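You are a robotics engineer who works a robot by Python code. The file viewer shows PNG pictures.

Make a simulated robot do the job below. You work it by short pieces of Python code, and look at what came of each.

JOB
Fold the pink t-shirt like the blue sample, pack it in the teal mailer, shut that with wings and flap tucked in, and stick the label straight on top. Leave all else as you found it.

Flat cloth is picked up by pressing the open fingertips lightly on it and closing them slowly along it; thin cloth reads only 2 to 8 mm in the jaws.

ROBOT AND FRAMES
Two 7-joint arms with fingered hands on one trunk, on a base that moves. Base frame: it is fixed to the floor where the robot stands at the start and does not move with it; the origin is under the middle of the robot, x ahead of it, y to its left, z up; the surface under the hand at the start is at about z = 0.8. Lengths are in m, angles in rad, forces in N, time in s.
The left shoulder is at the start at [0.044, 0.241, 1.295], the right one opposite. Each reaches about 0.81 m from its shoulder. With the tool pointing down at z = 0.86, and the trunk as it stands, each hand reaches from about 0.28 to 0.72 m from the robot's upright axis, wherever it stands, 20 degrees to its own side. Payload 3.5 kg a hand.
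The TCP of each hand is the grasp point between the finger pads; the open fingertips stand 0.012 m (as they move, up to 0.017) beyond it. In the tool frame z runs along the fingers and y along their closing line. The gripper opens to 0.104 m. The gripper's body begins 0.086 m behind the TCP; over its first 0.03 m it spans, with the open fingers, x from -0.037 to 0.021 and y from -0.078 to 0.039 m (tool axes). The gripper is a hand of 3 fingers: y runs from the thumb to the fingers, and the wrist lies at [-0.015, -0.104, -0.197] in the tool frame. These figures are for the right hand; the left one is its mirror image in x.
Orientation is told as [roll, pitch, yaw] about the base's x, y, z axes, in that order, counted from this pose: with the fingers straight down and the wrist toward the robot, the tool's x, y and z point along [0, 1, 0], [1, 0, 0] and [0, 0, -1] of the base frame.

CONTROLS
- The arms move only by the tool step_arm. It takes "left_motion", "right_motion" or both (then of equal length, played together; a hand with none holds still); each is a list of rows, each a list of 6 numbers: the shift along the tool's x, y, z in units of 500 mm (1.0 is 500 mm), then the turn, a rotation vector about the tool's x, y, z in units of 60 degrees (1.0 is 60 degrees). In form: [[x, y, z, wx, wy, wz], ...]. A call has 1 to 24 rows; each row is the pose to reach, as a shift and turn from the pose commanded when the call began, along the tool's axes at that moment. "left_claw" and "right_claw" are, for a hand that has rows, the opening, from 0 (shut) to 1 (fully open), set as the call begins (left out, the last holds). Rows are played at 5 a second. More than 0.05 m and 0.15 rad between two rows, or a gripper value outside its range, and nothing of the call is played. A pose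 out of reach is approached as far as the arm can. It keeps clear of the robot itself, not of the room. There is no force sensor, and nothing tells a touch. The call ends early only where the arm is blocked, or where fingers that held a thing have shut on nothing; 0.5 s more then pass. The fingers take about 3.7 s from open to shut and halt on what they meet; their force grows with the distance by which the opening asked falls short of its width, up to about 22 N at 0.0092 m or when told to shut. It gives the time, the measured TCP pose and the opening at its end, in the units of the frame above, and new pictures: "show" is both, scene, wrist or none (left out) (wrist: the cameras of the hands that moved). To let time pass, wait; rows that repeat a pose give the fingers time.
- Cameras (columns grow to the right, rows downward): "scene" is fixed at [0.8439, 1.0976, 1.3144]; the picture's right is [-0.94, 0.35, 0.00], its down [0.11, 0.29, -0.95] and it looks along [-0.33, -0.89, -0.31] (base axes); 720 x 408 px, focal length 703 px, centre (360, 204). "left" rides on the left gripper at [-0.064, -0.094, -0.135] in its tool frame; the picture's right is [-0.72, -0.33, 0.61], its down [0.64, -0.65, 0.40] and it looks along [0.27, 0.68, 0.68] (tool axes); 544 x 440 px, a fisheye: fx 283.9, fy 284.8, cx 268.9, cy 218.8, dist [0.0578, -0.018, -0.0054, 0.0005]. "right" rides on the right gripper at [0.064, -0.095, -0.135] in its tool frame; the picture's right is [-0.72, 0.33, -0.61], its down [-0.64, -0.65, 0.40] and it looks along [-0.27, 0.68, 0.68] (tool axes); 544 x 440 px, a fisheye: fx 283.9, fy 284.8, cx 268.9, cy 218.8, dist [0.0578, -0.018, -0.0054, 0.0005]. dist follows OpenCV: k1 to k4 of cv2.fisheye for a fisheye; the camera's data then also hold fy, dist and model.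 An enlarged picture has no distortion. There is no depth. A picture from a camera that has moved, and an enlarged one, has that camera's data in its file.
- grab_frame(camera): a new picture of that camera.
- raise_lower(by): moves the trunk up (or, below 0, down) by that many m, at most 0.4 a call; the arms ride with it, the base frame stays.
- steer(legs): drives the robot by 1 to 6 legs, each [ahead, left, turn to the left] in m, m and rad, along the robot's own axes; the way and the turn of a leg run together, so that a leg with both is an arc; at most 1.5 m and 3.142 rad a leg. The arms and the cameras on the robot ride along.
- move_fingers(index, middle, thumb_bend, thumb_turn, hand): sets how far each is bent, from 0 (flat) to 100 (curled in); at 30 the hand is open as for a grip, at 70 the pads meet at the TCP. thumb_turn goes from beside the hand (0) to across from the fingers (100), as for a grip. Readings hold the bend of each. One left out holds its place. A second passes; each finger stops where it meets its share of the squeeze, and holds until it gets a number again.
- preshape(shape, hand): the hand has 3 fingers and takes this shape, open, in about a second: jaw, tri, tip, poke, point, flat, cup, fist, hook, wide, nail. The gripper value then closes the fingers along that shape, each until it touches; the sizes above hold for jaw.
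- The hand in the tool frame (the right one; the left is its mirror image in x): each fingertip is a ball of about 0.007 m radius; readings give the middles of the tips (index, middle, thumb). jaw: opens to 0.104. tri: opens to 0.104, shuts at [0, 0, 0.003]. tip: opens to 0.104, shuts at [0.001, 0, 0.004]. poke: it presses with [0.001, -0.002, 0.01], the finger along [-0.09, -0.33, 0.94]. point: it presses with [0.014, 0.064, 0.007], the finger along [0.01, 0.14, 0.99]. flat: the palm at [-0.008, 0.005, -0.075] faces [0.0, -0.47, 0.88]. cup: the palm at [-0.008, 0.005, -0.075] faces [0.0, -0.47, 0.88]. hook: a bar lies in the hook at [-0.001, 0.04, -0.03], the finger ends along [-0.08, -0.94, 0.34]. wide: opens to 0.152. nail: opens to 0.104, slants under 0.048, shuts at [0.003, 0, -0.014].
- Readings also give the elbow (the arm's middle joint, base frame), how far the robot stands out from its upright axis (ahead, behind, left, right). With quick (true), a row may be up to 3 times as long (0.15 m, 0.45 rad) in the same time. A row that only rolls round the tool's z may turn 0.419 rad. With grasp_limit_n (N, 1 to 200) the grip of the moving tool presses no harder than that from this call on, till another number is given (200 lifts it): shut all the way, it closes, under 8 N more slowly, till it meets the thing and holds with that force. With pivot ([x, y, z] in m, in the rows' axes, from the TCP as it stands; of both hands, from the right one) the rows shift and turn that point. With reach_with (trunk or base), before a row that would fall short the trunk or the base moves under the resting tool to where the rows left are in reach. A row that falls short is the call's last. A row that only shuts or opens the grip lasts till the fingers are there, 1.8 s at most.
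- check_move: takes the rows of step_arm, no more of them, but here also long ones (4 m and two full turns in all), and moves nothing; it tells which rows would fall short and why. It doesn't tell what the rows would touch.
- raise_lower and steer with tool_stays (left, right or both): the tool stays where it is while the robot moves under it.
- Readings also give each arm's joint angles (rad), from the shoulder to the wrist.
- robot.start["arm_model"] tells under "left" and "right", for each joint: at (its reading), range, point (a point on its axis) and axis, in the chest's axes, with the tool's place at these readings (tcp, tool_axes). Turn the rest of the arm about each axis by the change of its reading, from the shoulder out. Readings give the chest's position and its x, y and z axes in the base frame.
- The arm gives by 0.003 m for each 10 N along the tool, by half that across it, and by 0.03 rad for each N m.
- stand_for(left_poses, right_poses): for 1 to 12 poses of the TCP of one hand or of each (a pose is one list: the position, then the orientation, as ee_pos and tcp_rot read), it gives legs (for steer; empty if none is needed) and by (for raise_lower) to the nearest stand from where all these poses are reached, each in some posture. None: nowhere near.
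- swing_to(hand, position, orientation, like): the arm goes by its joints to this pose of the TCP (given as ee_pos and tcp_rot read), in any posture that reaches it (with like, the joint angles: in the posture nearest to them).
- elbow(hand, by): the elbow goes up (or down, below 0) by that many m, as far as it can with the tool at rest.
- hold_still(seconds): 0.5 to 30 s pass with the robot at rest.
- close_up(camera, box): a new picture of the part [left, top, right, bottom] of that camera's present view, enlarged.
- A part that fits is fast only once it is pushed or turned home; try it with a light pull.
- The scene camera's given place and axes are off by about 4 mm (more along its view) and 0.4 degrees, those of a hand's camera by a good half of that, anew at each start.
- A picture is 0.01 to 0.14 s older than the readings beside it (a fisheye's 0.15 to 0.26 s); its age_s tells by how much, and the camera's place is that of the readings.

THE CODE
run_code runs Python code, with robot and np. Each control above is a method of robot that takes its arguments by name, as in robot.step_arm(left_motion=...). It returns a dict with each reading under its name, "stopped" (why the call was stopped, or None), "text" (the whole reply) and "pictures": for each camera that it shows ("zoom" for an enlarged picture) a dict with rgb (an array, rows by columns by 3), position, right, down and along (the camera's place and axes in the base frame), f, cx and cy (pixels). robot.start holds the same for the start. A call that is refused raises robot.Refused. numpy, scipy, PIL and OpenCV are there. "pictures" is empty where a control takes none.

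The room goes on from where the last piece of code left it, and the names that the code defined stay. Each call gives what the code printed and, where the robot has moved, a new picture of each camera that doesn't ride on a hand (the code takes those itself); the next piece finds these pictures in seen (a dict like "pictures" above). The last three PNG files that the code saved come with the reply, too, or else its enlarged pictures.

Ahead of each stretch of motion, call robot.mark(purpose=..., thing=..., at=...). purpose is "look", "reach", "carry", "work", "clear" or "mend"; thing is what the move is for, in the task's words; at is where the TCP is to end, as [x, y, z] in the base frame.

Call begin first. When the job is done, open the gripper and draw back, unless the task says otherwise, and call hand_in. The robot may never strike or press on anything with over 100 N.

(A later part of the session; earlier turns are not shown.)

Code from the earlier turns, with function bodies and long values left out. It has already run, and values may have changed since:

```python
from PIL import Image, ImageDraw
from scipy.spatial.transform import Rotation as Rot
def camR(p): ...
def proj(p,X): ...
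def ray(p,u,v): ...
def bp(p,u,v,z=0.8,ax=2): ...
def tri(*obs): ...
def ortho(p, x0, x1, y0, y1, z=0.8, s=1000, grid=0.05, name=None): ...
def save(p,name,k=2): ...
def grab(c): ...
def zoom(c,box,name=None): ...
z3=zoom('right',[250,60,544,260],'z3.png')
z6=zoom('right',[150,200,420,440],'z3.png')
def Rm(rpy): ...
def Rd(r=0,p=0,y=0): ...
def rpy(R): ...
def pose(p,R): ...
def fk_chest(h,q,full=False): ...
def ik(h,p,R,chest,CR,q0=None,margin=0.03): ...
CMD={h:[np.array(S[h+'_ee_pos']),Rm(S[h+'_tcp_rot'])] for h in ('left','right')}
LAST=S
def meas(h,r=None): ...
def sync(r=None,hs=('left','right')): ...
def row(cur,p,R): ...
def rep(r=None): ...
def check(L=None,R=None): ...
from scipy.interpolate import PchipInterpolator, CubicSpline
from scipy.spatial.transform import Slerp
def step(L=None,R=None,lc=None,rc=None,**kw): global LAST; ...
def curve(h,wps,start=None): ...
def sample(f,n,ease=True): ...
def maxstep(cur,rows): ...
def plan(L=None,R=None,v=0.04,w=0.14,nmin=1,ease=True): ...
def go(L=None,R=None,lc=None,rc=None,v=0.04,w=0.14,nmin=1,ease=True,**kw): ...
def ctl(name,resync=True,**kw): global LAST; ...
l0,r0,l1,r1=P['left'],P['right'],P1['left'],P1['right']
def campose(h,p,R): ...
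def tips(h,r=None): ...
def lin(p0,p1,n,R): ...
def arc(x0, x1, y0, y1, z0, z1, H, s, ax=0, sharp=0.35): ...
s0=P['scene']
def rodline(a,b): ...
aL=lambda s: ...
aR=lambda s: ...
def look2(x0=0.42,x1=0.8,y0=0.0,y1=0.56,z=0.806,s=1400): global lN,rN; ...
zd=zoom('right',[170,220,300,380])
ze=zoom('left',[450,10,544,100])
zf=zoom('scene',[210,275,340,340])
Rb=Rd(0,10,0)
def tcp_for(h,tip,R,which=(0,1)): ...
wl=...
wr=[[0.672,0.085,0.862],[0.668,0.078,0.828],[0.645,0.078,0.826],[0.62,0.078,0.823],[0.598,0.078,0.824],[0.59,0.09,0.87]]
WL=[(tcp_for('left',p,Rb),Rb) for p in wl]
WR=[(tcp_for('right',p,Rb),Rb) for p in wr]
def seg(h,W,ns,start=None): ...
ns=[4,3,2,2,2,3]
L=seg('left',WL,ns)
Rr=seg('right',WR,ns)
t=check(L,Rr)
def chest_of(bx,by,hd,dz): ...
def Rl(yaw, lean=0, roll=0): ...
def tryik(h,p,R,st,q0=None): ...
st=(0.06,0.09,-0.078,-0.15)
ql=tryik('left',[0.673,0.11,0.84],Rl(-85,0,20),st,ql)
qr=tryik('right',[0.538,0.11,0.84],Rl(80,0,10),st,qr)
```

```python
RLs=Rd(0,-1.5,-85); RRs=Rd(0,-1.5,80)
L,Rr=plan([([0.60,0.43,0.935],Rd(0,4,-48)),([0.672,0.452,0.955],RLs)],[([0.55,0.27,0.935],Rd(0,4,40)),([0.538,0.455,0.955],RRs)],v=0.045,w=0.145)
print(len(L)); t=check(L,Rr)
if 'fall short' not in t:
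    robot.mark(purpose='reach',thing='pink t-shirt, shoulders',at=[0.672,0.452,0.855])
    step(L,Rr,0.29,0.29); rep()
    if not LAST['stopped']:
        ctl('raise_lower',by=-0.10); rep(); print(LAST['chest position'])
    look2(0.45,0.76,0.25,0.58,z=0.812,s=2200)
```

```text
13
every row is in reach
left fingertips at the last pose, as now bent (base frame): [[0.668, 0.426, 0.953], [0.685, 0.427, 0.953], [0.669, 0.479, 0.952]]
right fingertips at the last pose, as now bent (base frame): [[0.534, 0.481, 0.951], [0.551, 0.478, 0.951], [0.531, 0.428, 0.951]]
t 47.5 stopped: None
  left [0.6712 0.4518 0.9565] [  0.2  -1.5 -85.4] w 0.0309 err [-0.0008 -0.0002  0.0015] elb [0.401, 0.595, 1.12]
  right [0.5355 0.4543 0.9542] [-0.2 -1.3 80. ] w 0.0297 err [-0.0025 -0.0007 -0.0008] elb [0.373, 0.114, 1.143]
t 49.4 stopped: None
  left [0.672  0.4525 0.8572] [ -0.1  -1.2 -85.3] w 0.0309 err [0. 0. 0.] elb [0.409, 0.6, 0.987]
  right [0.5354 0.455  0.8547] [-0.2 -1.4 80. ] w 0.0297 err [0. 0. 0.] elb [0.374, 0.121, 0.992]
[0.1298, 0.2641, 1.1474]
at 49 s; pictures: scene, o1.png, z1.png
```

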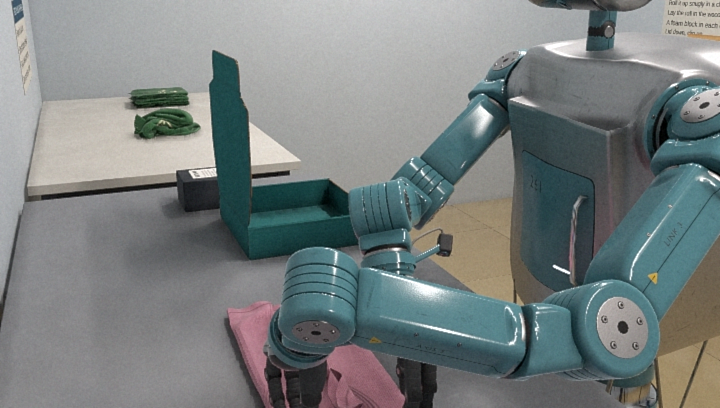

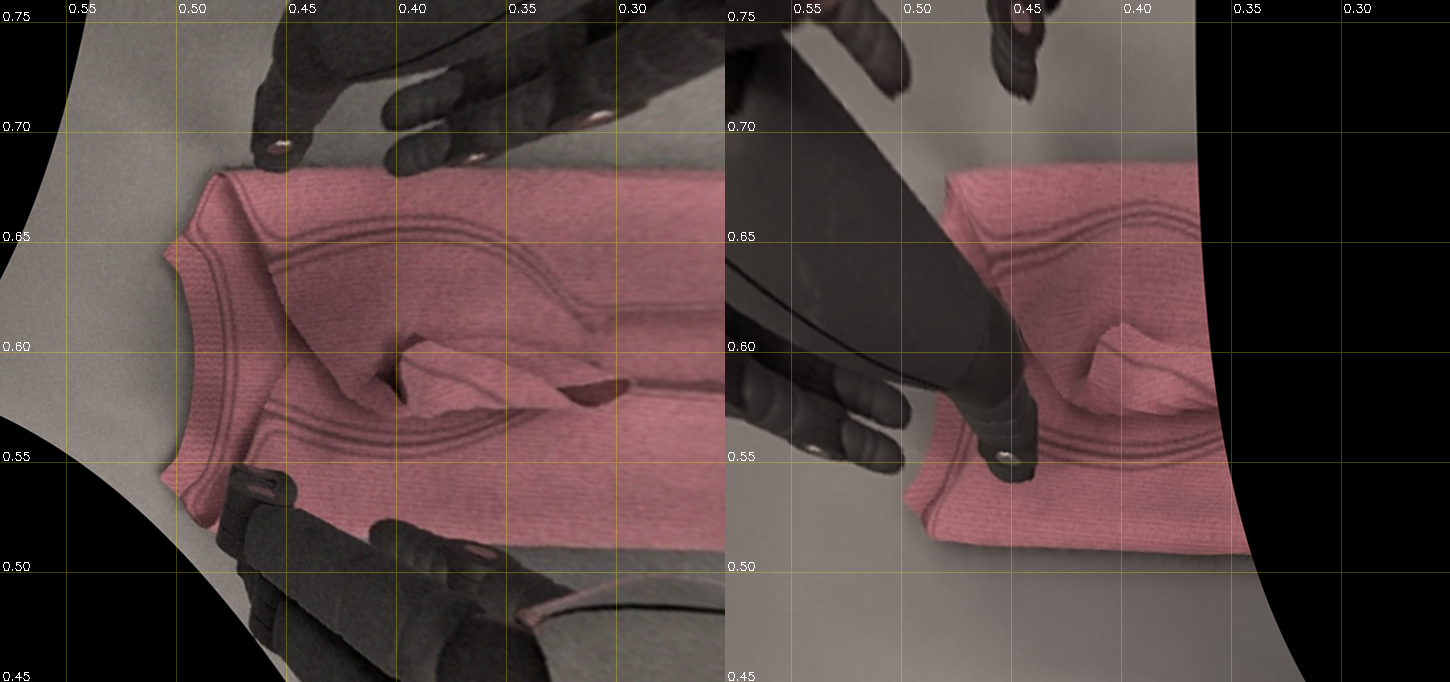

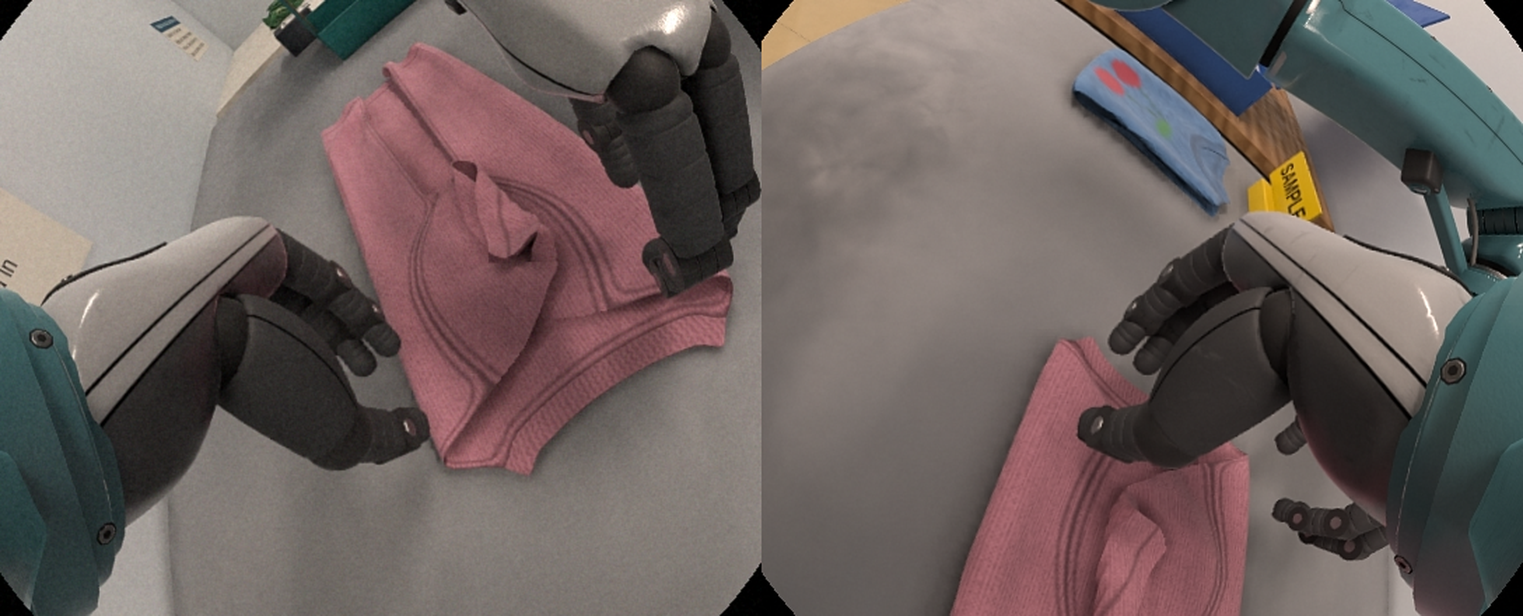

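```python
robot.mark(purpose='reach',thing='pink t-shirt, shoulders',at=[0.665,0.444,0.813])
L=seg('left',[([0.665,0.444,0.832],RLs),([0.665,0.444,0.813],RLs)],[2,4]); Rr=seg('right',[([0.534,0.452,0.832],RRs),([0.534,0.452,0.813],RRs)],[2,4])
r=step(L,Rr); rep(); print(tips('left').tolist(),tips('right').tolist())
a=zoom('left',[220,190,380,350]); b=zoom('right',[170,190,330,350]); save(np.hstack([a['rgb'],b['rgb']]),'z1.png',1.3)
```

```text
t 51.1 stopped: None
  left [0.6652 0.4434 0.8148] [  0.2  -1.9 -84.8] w 0.0291 err [ 0.0002 -0.0006  0.0018] elb [0.396, 0.596, 0.967]
  right [0.5346 0.4519 0.8151] [-0.2 -1.4 79.9] w 0.0305 err [ 0.0006 -0.0001  0.0021] elb [0.384, 0.104, 0.999]
[[0.6613, 0.4204, 0.8117], [0.6786, 0.4235, 0.8114], [0.663, 0.4661, 0.8118]] [[0.5322, 0.4745, 0.8125], [0.5493, 0.4718, 0.8118], [0.5313, 0.4287, 0.8111]]
at 51 s; pictures: scene, z1.png
```

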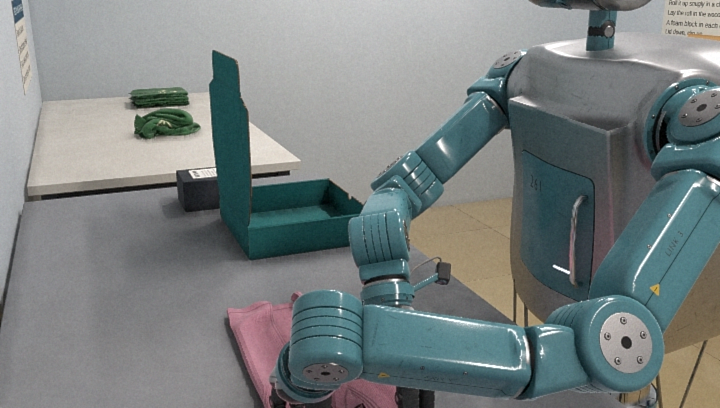

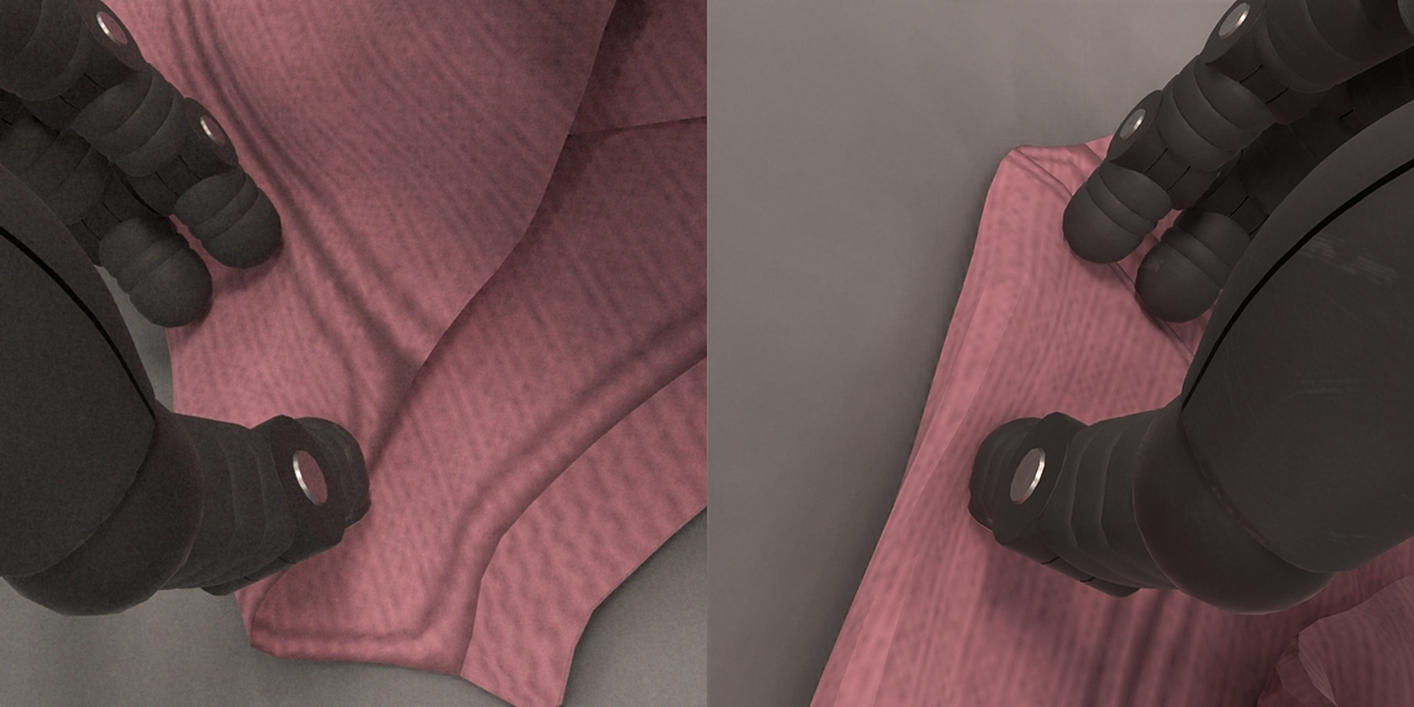

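```python
robot.mark(purpose='work',thing='pink t-shirt, pinch shoulders',at=[0.666,0.431,0.813])
L=lin([0.665,0.444,0.813],[0.666,0.431,0.8132],3,RLs); L+=[L[-1]]*4
Rr=lin([0.534,0.452,0.813],[0.532,0.438,0.8132],3,RRs); Rr+=[Rr[-1]]*4
r=step(L,Rr,0,0); rep(); print(tips('left').tolist(),tips('right').tolist())
a=zoom('left',[220,190,380,350]); b=zoom('right',[170,190,330,350]); save(np.hstack([a['rgb'],b['rgb']]),'z2.png',1.3)
robot.mark(purpose='work',thing='pink t-shirt, fold collar end onto the hem',at=[0.666,0.122,0.842])
aL=lambda s:arc(0.666,0.666,0.431,0.124,0.815,0.842,0.145,s)
aR=lambda s:arc(0.532,0.528,0.438,0.130,0.815,0.842,0.145,s)
ss=np.linspace(0,0.5,12)[1:]; ss=0.5*(0.6*(ss/0.5)+0.4*(ss/0.5)**2)
L=[(aL(s),RLs) for s in ss]; Rr=[(aR(s),RRs) for s in ss]
t=check(L,Rr)
if 'fall short' not in t:
    step(L,Rr); rep()
save(zoom('scene',[160,200,480,408]),'z3.png',1.8)
lN=grab('left'); rN=grab('right');save(np.hstack([lN['rgb'],rN['rgb']]),'z1.png',1.4)
```

```text
t 53.1 stopped: None
  left [0.6662 0.4307 0.8151] [  0.4  -1.9 -84.8] w 0.0 err [ 0.0002 -0.0003  0.0019] elb [0.398, 0.5899, 0.965]
  right [0.5329 0.4386 0.8162] [-0.2 -1.5 80. ] w 0.0 err [0.0009 0.0006 0.003 ] elb [0.394, 0.083, 1.005]
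[[0.6605, 0.4274, 0.8099], [0.6773, 0.4288, 0.8121], [0.6649, 0.4428, 0.8107]] [[0.5266, 0.4421, 0.8123], [0.5444, 0.4383, 0.8134], [0.5324, 0.4276, 0.812]]
every row is in reach
left fingertips at the last pose, as now bent (base frame): [[0.66, 0.273, 0.968], [0.678, 0.279, 0.971], [0.665, 0.287, 0.97]]
right fingertips at the last pose, as now bent (base frame): [[0.525, 0.287, 0.969], [0.543, 0.285, 0.97], [0.531, 0.273, 0.969]]
t 56.1 stopped: None
  left [0.6656 0.2782 0.9733] [  0.1  -1.8 -84.8] w 0.0 err [-0.0004  0.0007 -0.0002] elb [0.455, 0.52, 1.045]
  right [0.5311 0.2836 0.9735] [ 0.  -1.5 80.3] w 0.0 err [ 0.0011 -0.0004  0.    ] elb [0.415, -0.077, 1.111]
at 57 s; pictures: scene, z2.png, z3.png, z1.png
```

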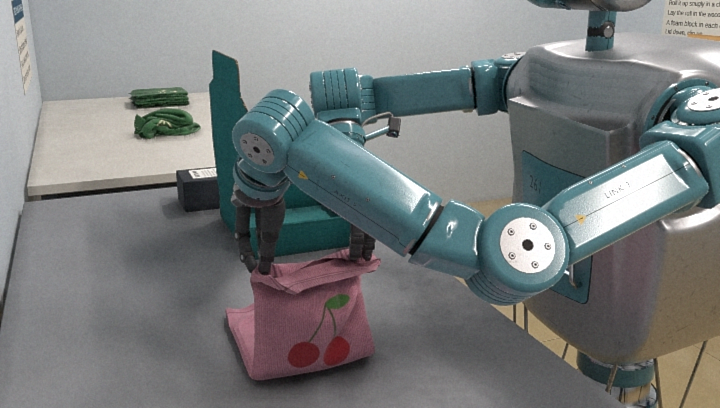

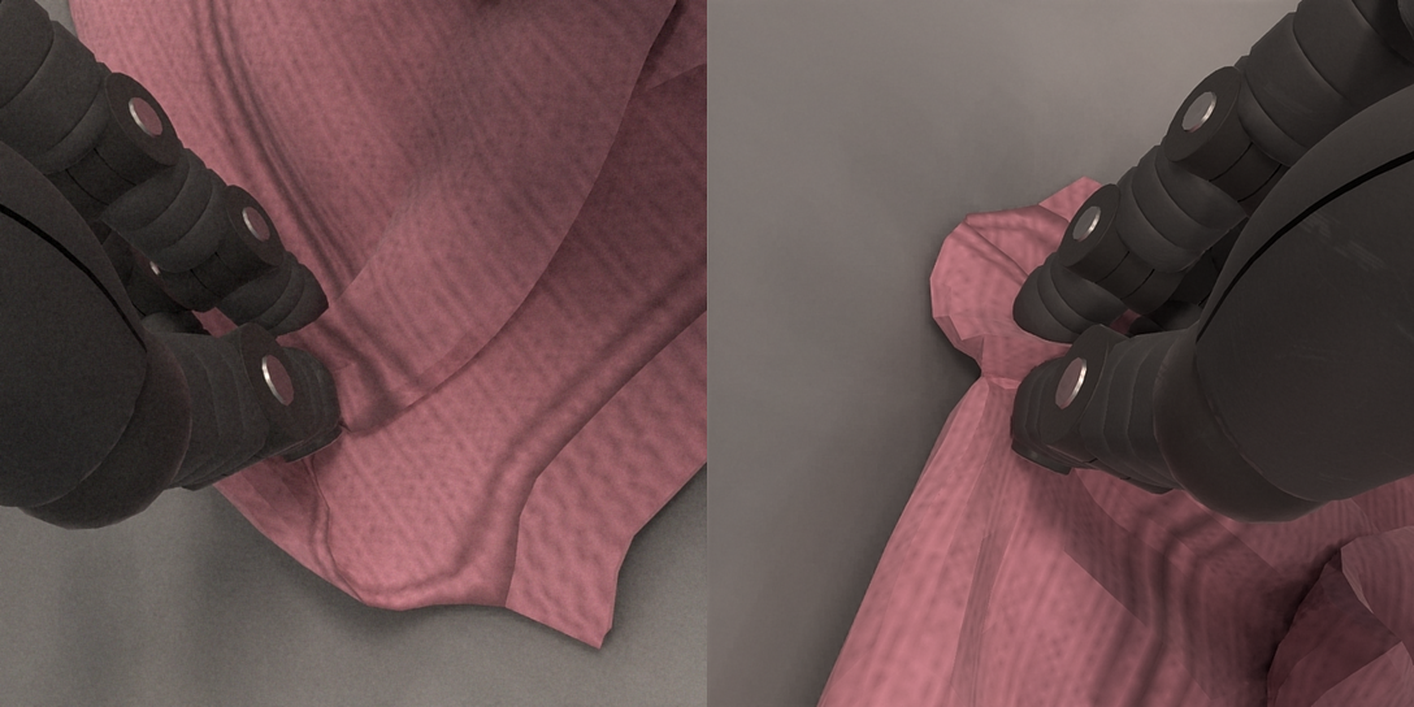

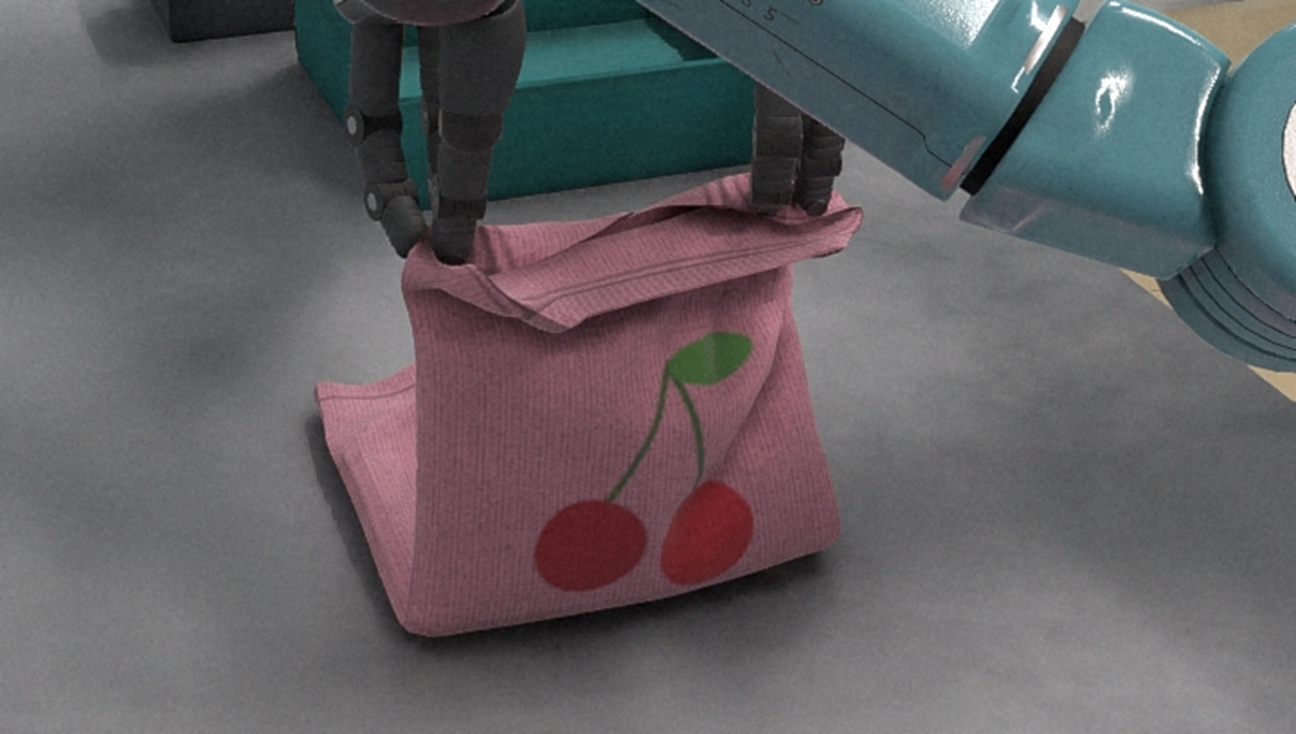

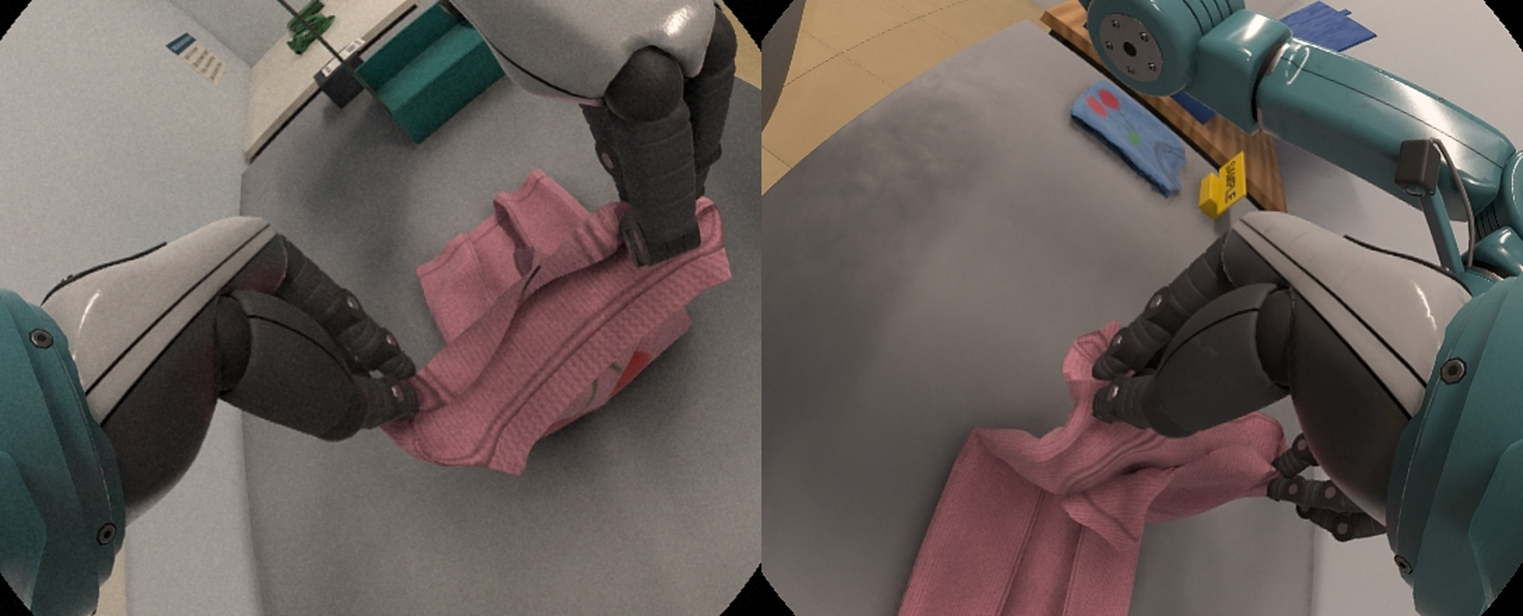

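```python
r=ctl('steer',legs=[[0.013,-0.21,0.0]],tool_stays='both'); rep(); print(r['robot x, y, heading'],r['chest position'])
def rollx(R,a): return Rot.from_euler('x',np.radians(a)).as_matrix()@R
ss=np.linspace(0,1,13)[1:]; ss=0.6*ss+0.4*(1-(1-ss)**2)
L=[(aL(0.5+0.5*s)+np.array([0,0.008*s,0]),rollx(RLs,35*s)) for s in ss]; Rr=[(aR(0.5+0.5*s)+np.array([0,0.008*s,0]),rollx(RRs,28*s)) for s in ss]
t=check(L,Rr)
if 'fall short' not in t and not r['stopped']:
    step(L,Rr); rep()
save(zoom('scene',[160,200,480,408]),'z3.png',1.8)
look2(0.45,0.76,0.0,0.33,z=0.815,s=2200)
```

```text
t 62.1 stopped: None
  left [0.6662 0.2761 0.9726] [  0.1  -1.9 -84.9] w 0.0 err [0. 0. 0.] elb [0.42, 0.421, 1.045]
  right [0.5316 0.2819 0.9731] [ 0.  -1.3 80.2] w 0.0 err [0. 0. 0.] elb [0.408, -0.078, 1.127]
[0.0587, 0.0518, -0.08] [0.1264, 0.0527, 1.1471]
every row is in reach
left fingertips at the last pose, as now bent (base frame): [[0.66, 0.131, 0.836], [0.678, 0.134, 0.841], [0.665, 0.141, 0.845]]
right fingertips at the last pose, as now bent (base frame): [[0.521, 0.143, 0.84], [0.535, 0.141, 0.84], [0.527, 0.131, 0.834]]
t 65.5 stopped: None
  left [0.6655 0.1323 0.8421] [  3.6  33.4 -83.8] w 0.0 err [-0.0005  0.0003  0.0001] elb [0.45, 0.281, 1.041]
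  right [0.5278 0.1377 0.8419] [  5.4 -29.   78.7] w 0.0 err [-0.0002 -0.0003 -0.0001] elb [0.362, -0.279, 0.977]
at 66 s; pictures: scene, z3.png, o1.png, z1.png
```

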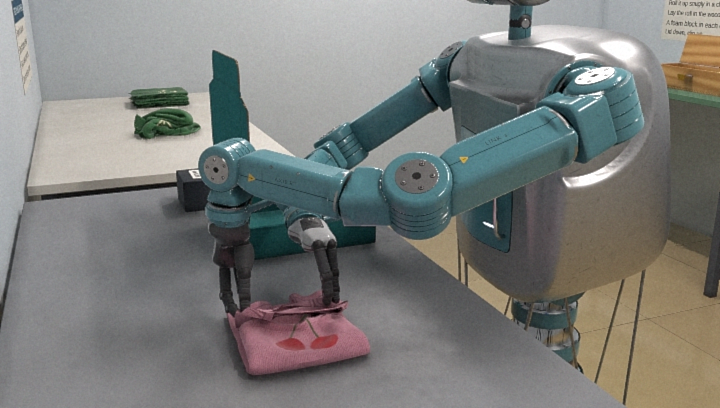

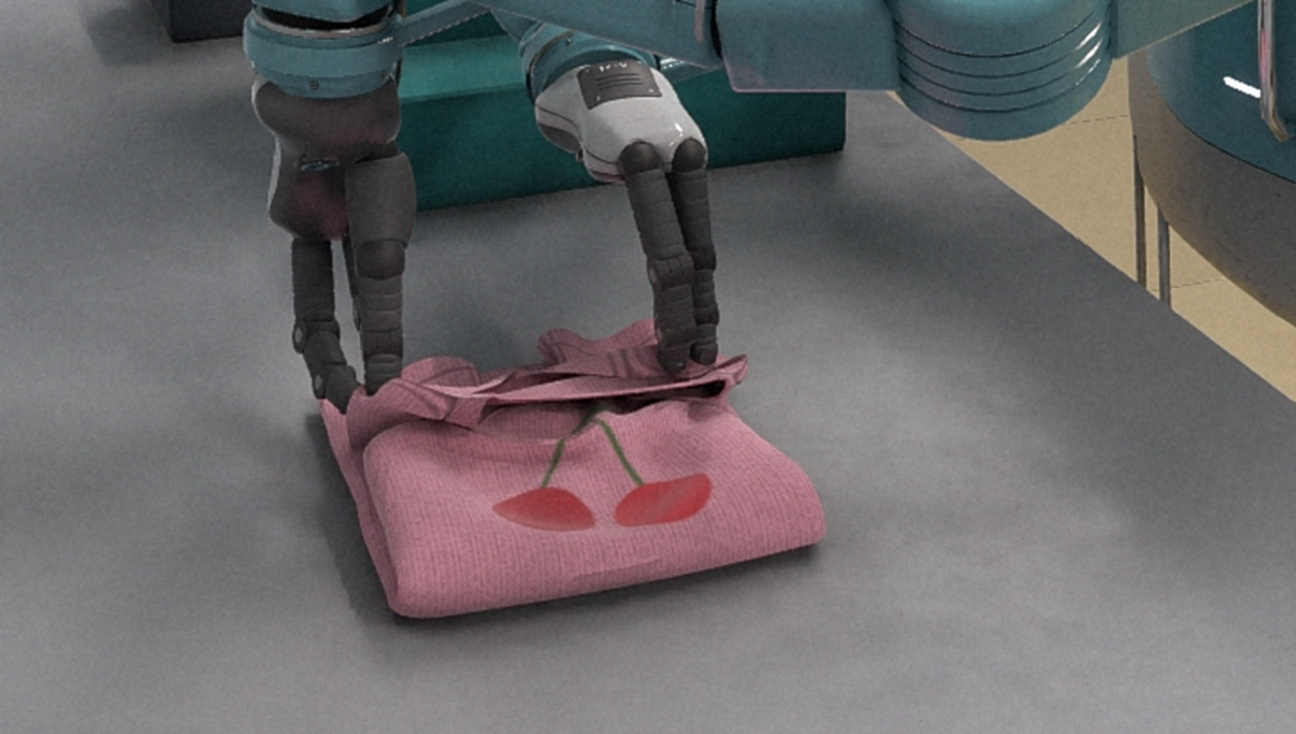

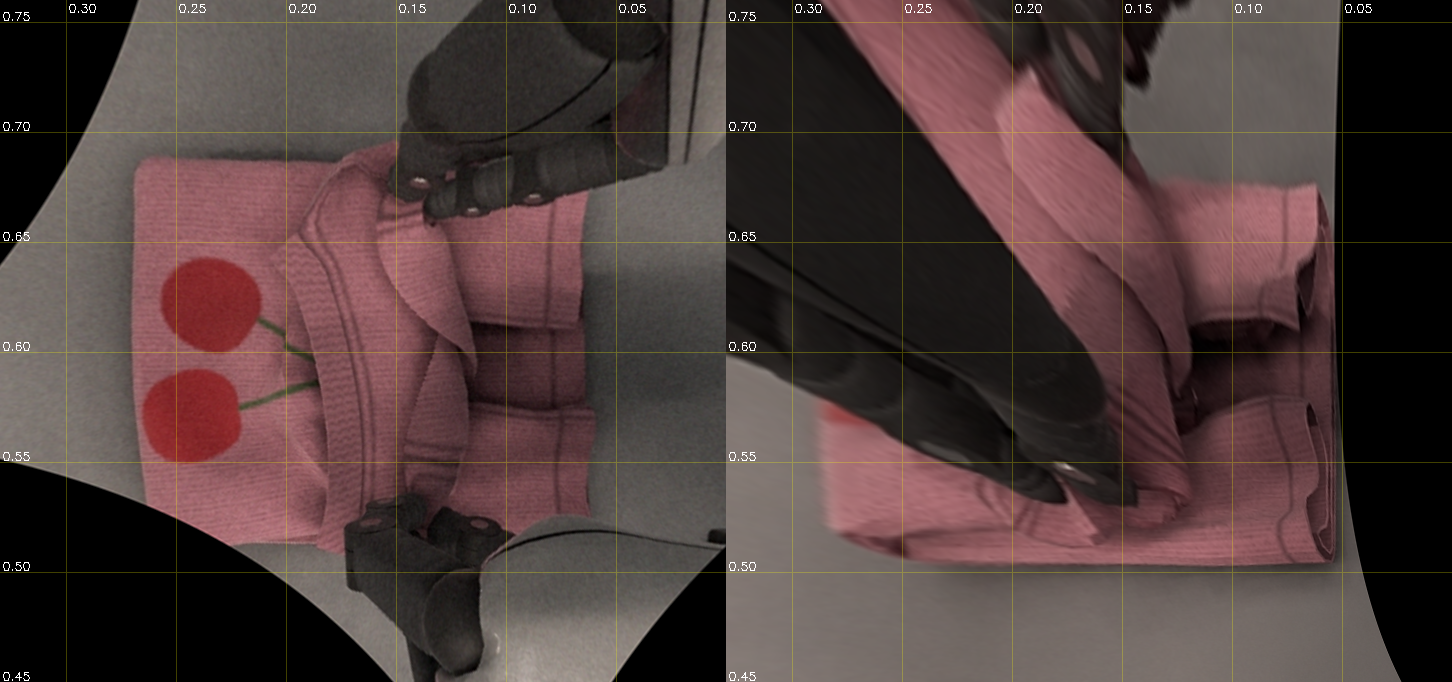

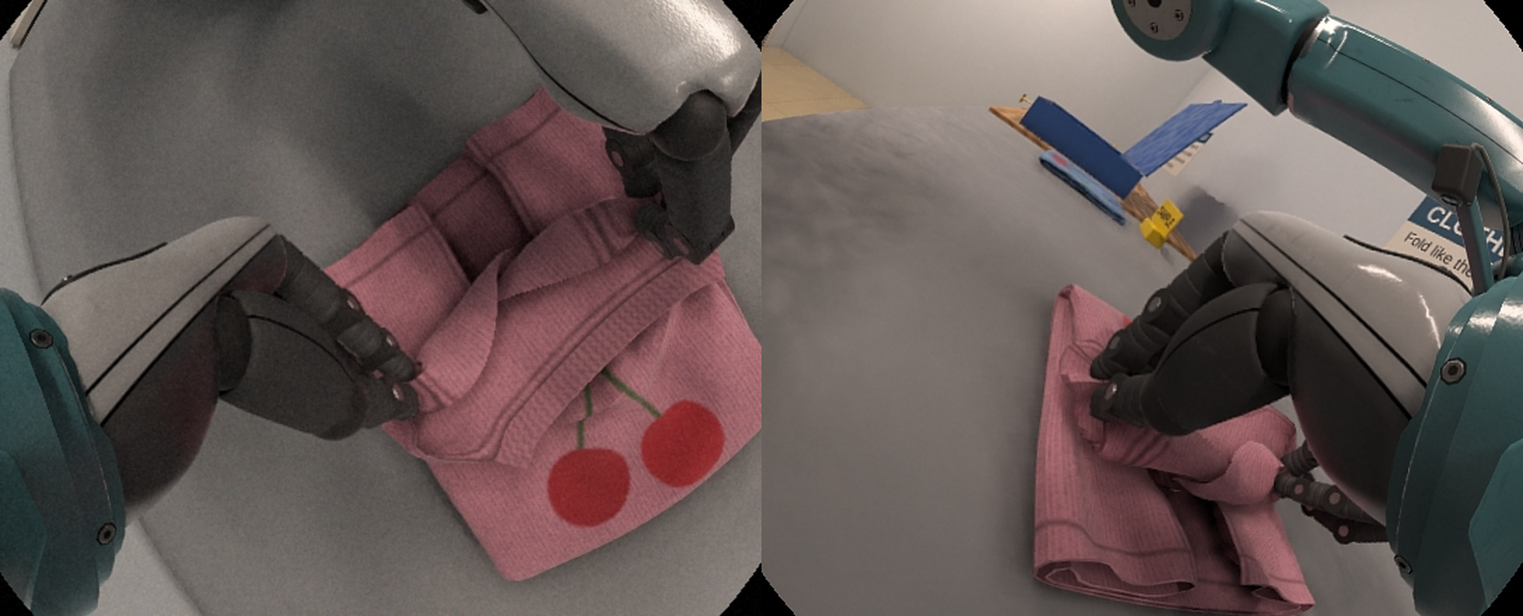

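```python
robot.mark(purpose='clear',thing='pink t-shirt, collar end',at=[0.666,0.05,0.90])
WL=[([0.666,0.116,0.842],rollx(RLs,27)),([0.666,0.098,0.842],rollx(RLs,14)),([0.666,0.060,0.842],rollx(RLs,6)),([0.666,0.040,0.86],rollx(RLs,2)),([0.666,0.05,0.91],RLs)]
WR=[([0.528,0.122,0.842],rollx(RRs,21)),([0.528,0.104,0.842],rollx(RRs,10)),([0.528,0.068,0.842],rollx(RRs,2)),([0.526,0.052,0.86],rollx(RRs,0)),([0.524,0.06,0.91],RRs)]
ns=[2,3,3,2,3]
L=seg('left',WL,ns); Rr=seg('right',WR,ns)
t=check(L,Rr)
c,CR=np.array(LAST['chest position']),np.array(LAST['chest axes']).T
for p,R in WR: print((p+R@np.array([-0.015,-0.104,-0.197])).round(3))
if 'fall short' not in t:
    step(L,Rr,0.4,0.4); rep()
save(zoom('scene',[180,250,420,400]),'z3.png',1.8)
look2(0.45,0.76,0.0,0.33,z=0.825,s=2200)
```

```text
every row is in reach
left fingertips at the last pose, as now bent (base frame): [[0.66, 0.045, 0.906], [0.678, 0.052, 0.908], [0.665, 0.06, 0.906]]
right fingertips at the last pose, as now bent (base frame): [[0.517, 0.063, 0.906], [0.531, 0.062, 0.906], [0.523, 0.05, 0.906]]
[ 0.524 -0.05   0.984]
[ 0.524 -0.038  1.014]
[ 0.524 -0.049  1.032]
[ 0.522 -0.058  1.054]
[ 0.52  -0.05   1.104]
t 68.8 stopped: None
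  left [0.6657 0.0493 0.9106] [  0.   -1.4 -85. ] w 0.0415 err [-0.0003 -0.0007  0.0006] elb [0.443, 0.301, 1.024]
  right [0.5231 0.06   0.91  ] [ 0.1 -1.5 79.9] w 0.0417 err [-0.0009  0.      0.    ] elb [0.402, -0.304, 1.092]
at 69 s; pictures: scene, z3.png, o1.png, z1.png
```

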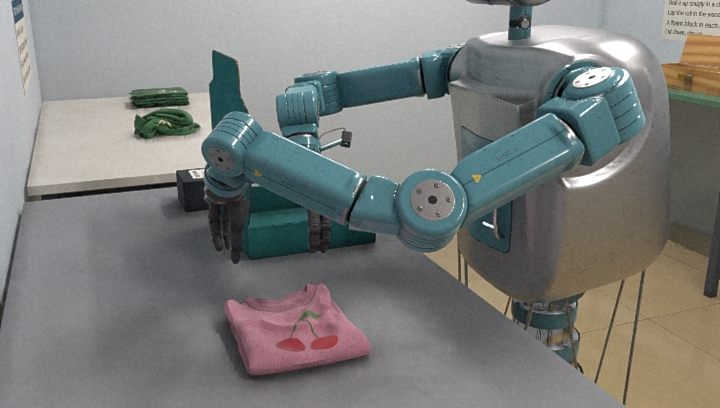

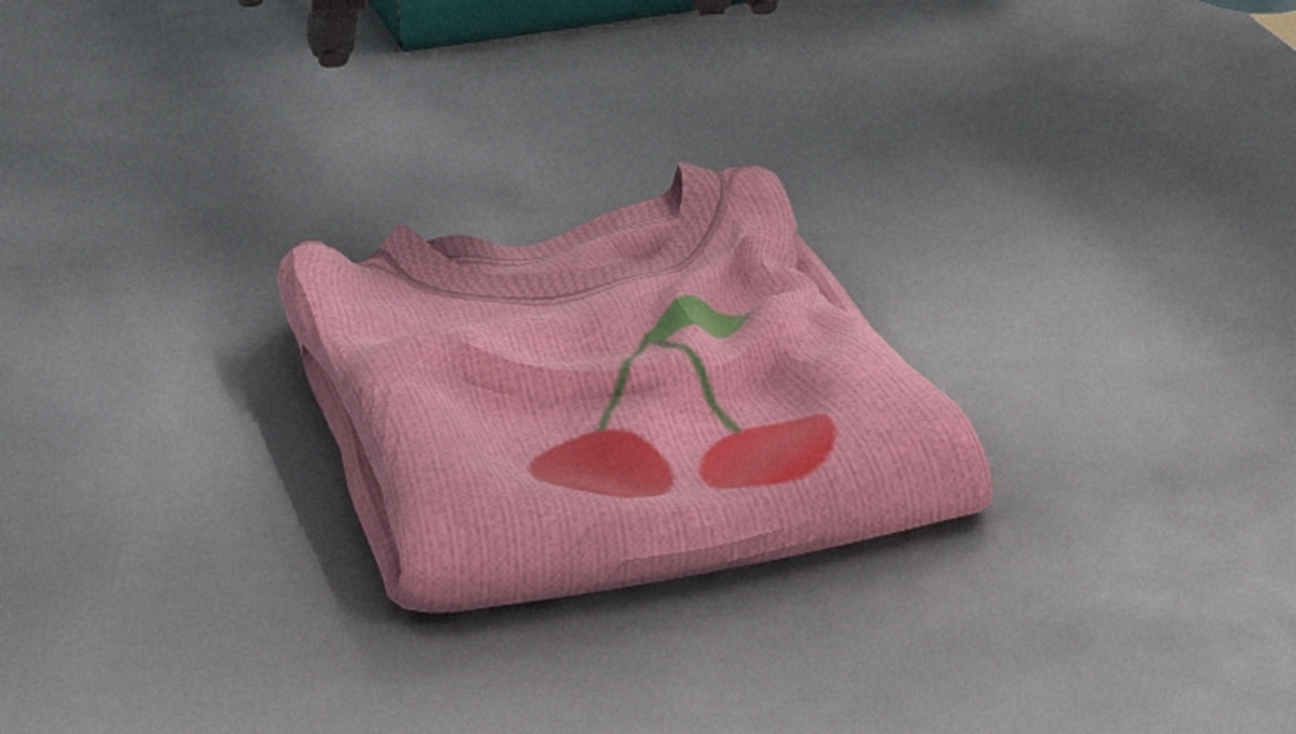

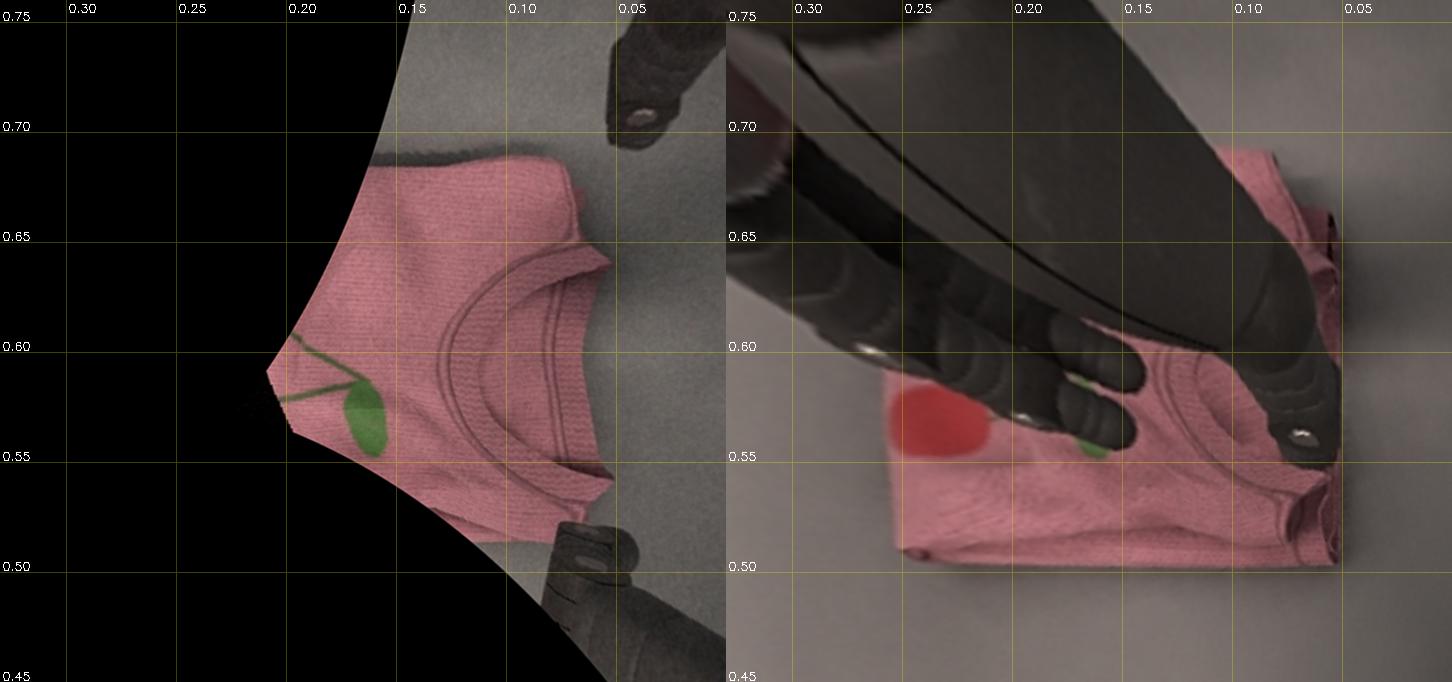

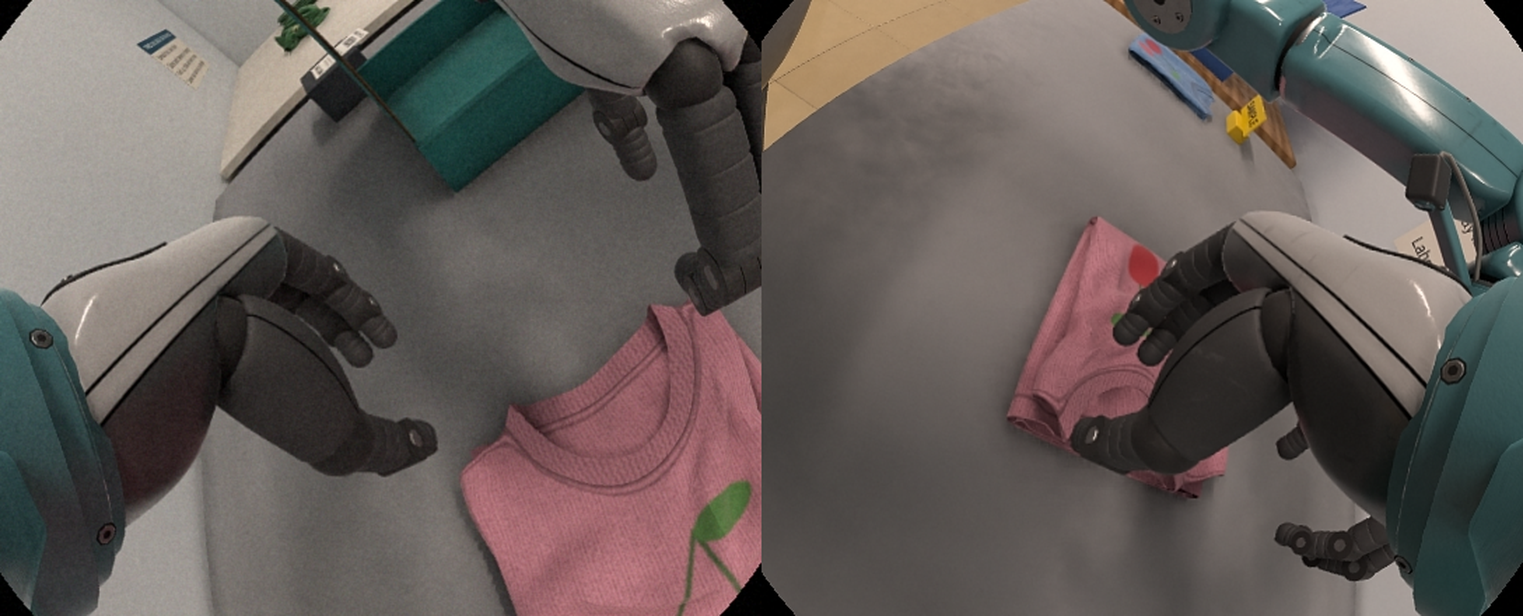

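```python
za=zoom('right',[165,240,345,390]); zb=zoom('left',[310,190,544,440])
save(za,'z1.png',2); save(zb,'z2.png',1.6)
a=ortho(za,0.48,0.72,0.02,0.16,z=0.805,s=3500); b=ortho(zb,0.48,0.72,0.02,0.16,z=0.83,s=3500)
Image.fromarray(np.hstack([a,b])).save('o1.png')
```

```text
at 69 s; pictures: z1.png, z2.png, o1.png
```

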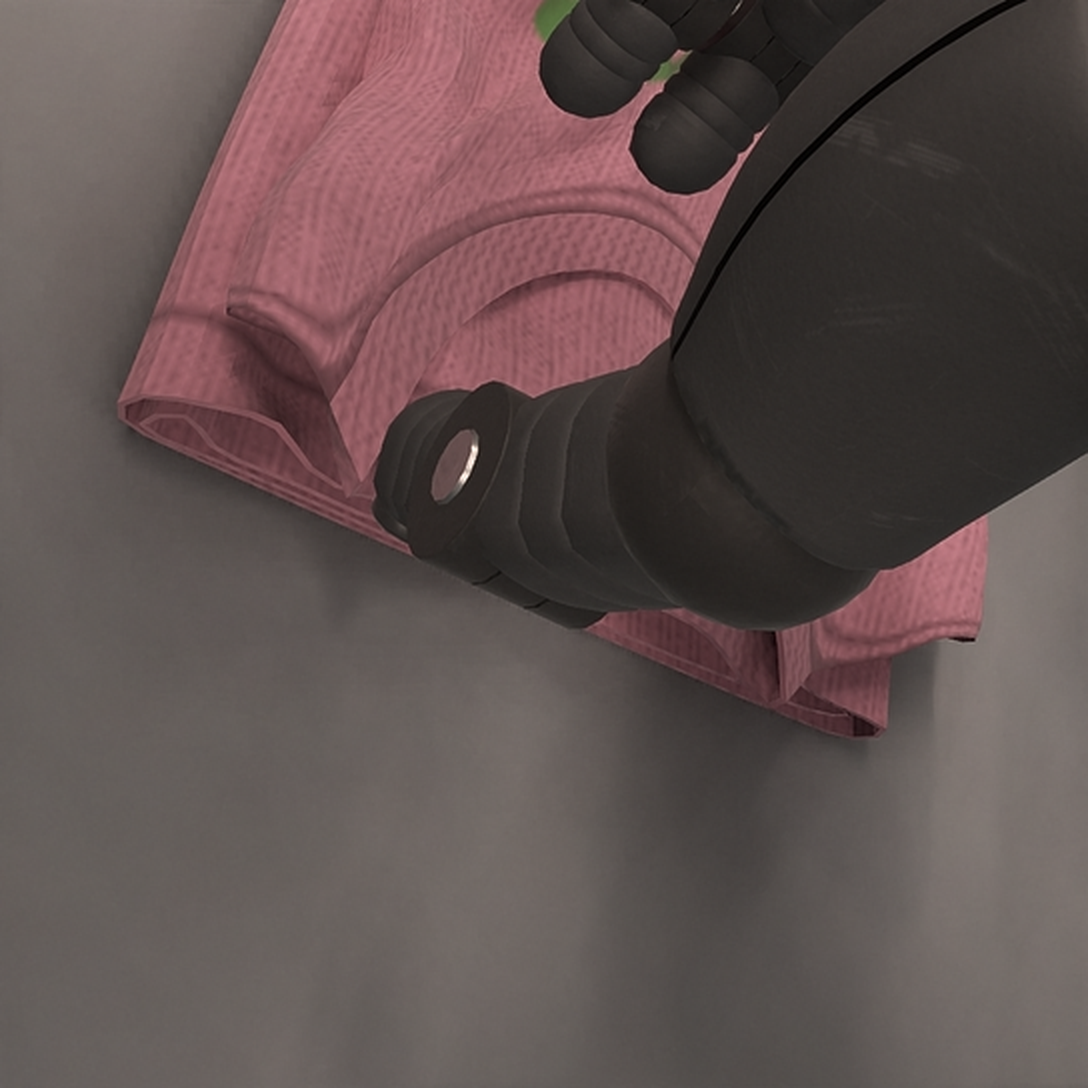

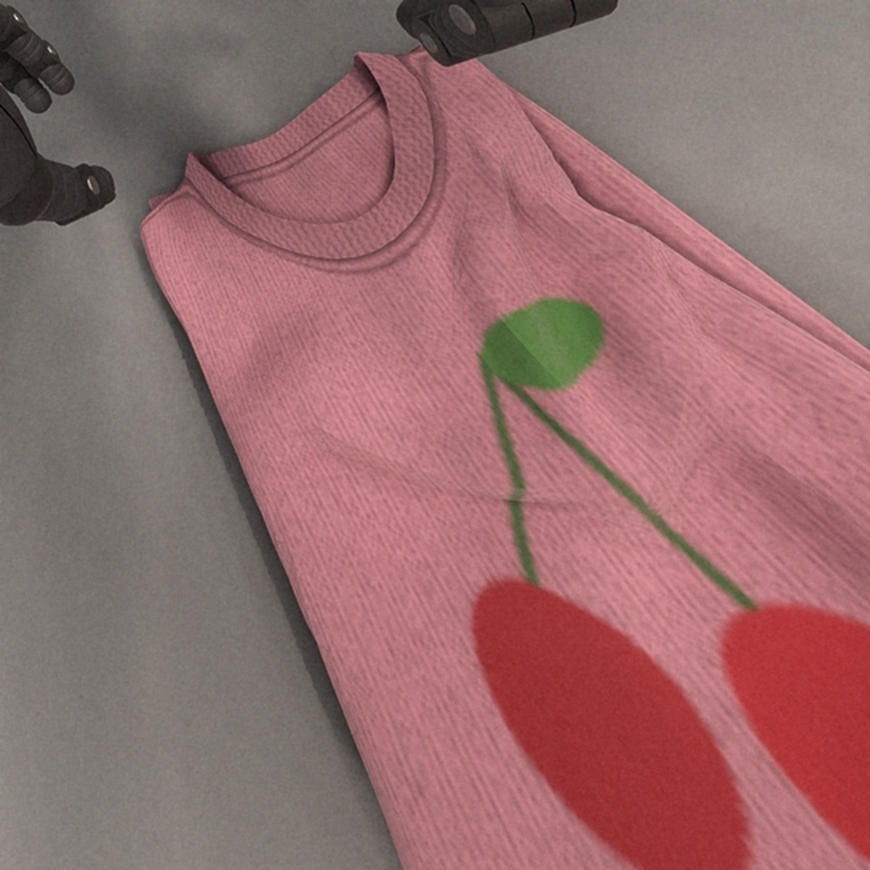

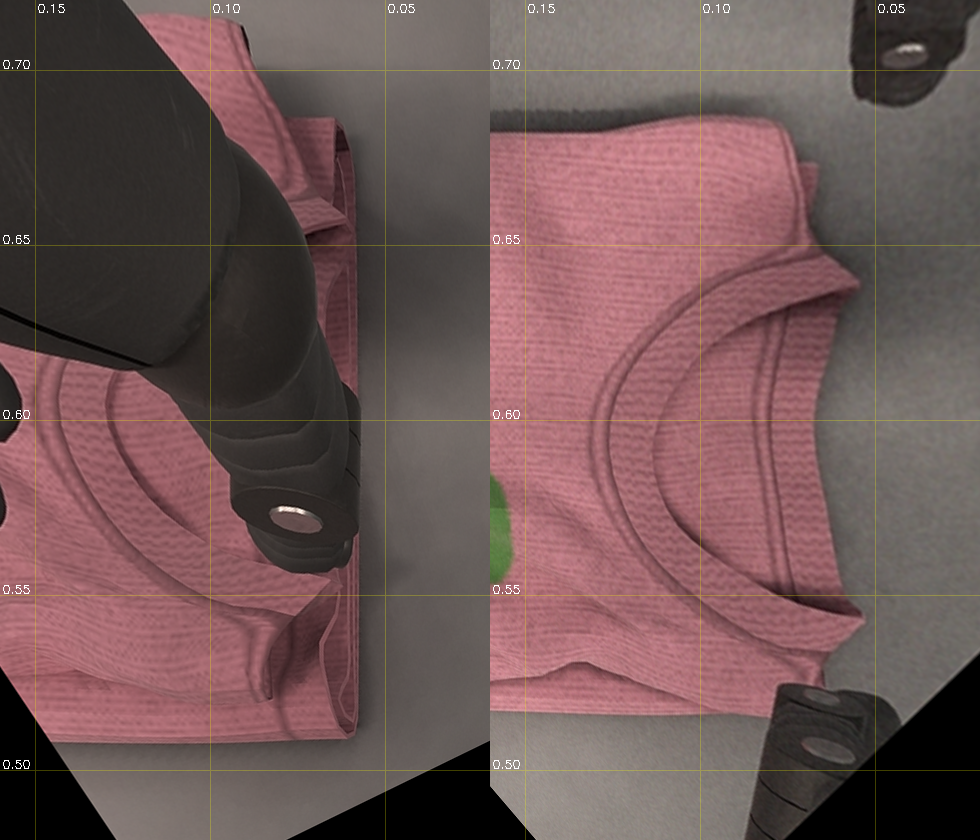

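```python
zl=zoom('left',[170,0,420,150]); save(zl,'z1.png',2)
zs=zoom('scene',[150,40,400,270]); save(zs,'z2.png',2)
# earlier right-hand zoom (z3 of the start) was overwritten? check
print(z3['position'],z3['f'])
print('wing L top outer',tri((r0,828/2,209/2),(s0,497/2,222/2)))
print('lid top L corner',tri((r0,948/2,277/2),(s0,483/2,197/2)))
```

```text
[ 0.3665 -0.0399  1.1246] 321.0
wing L top outer (array([ 0.6017, -0.1182,  1.0917]), [0.0056, 0.0056])
lid top L corner (array([ 0.6016, -0.1716,  1.1122]), [0.0124, 0.0124])
at 69 s; pictures: z1.png, z2.png
```

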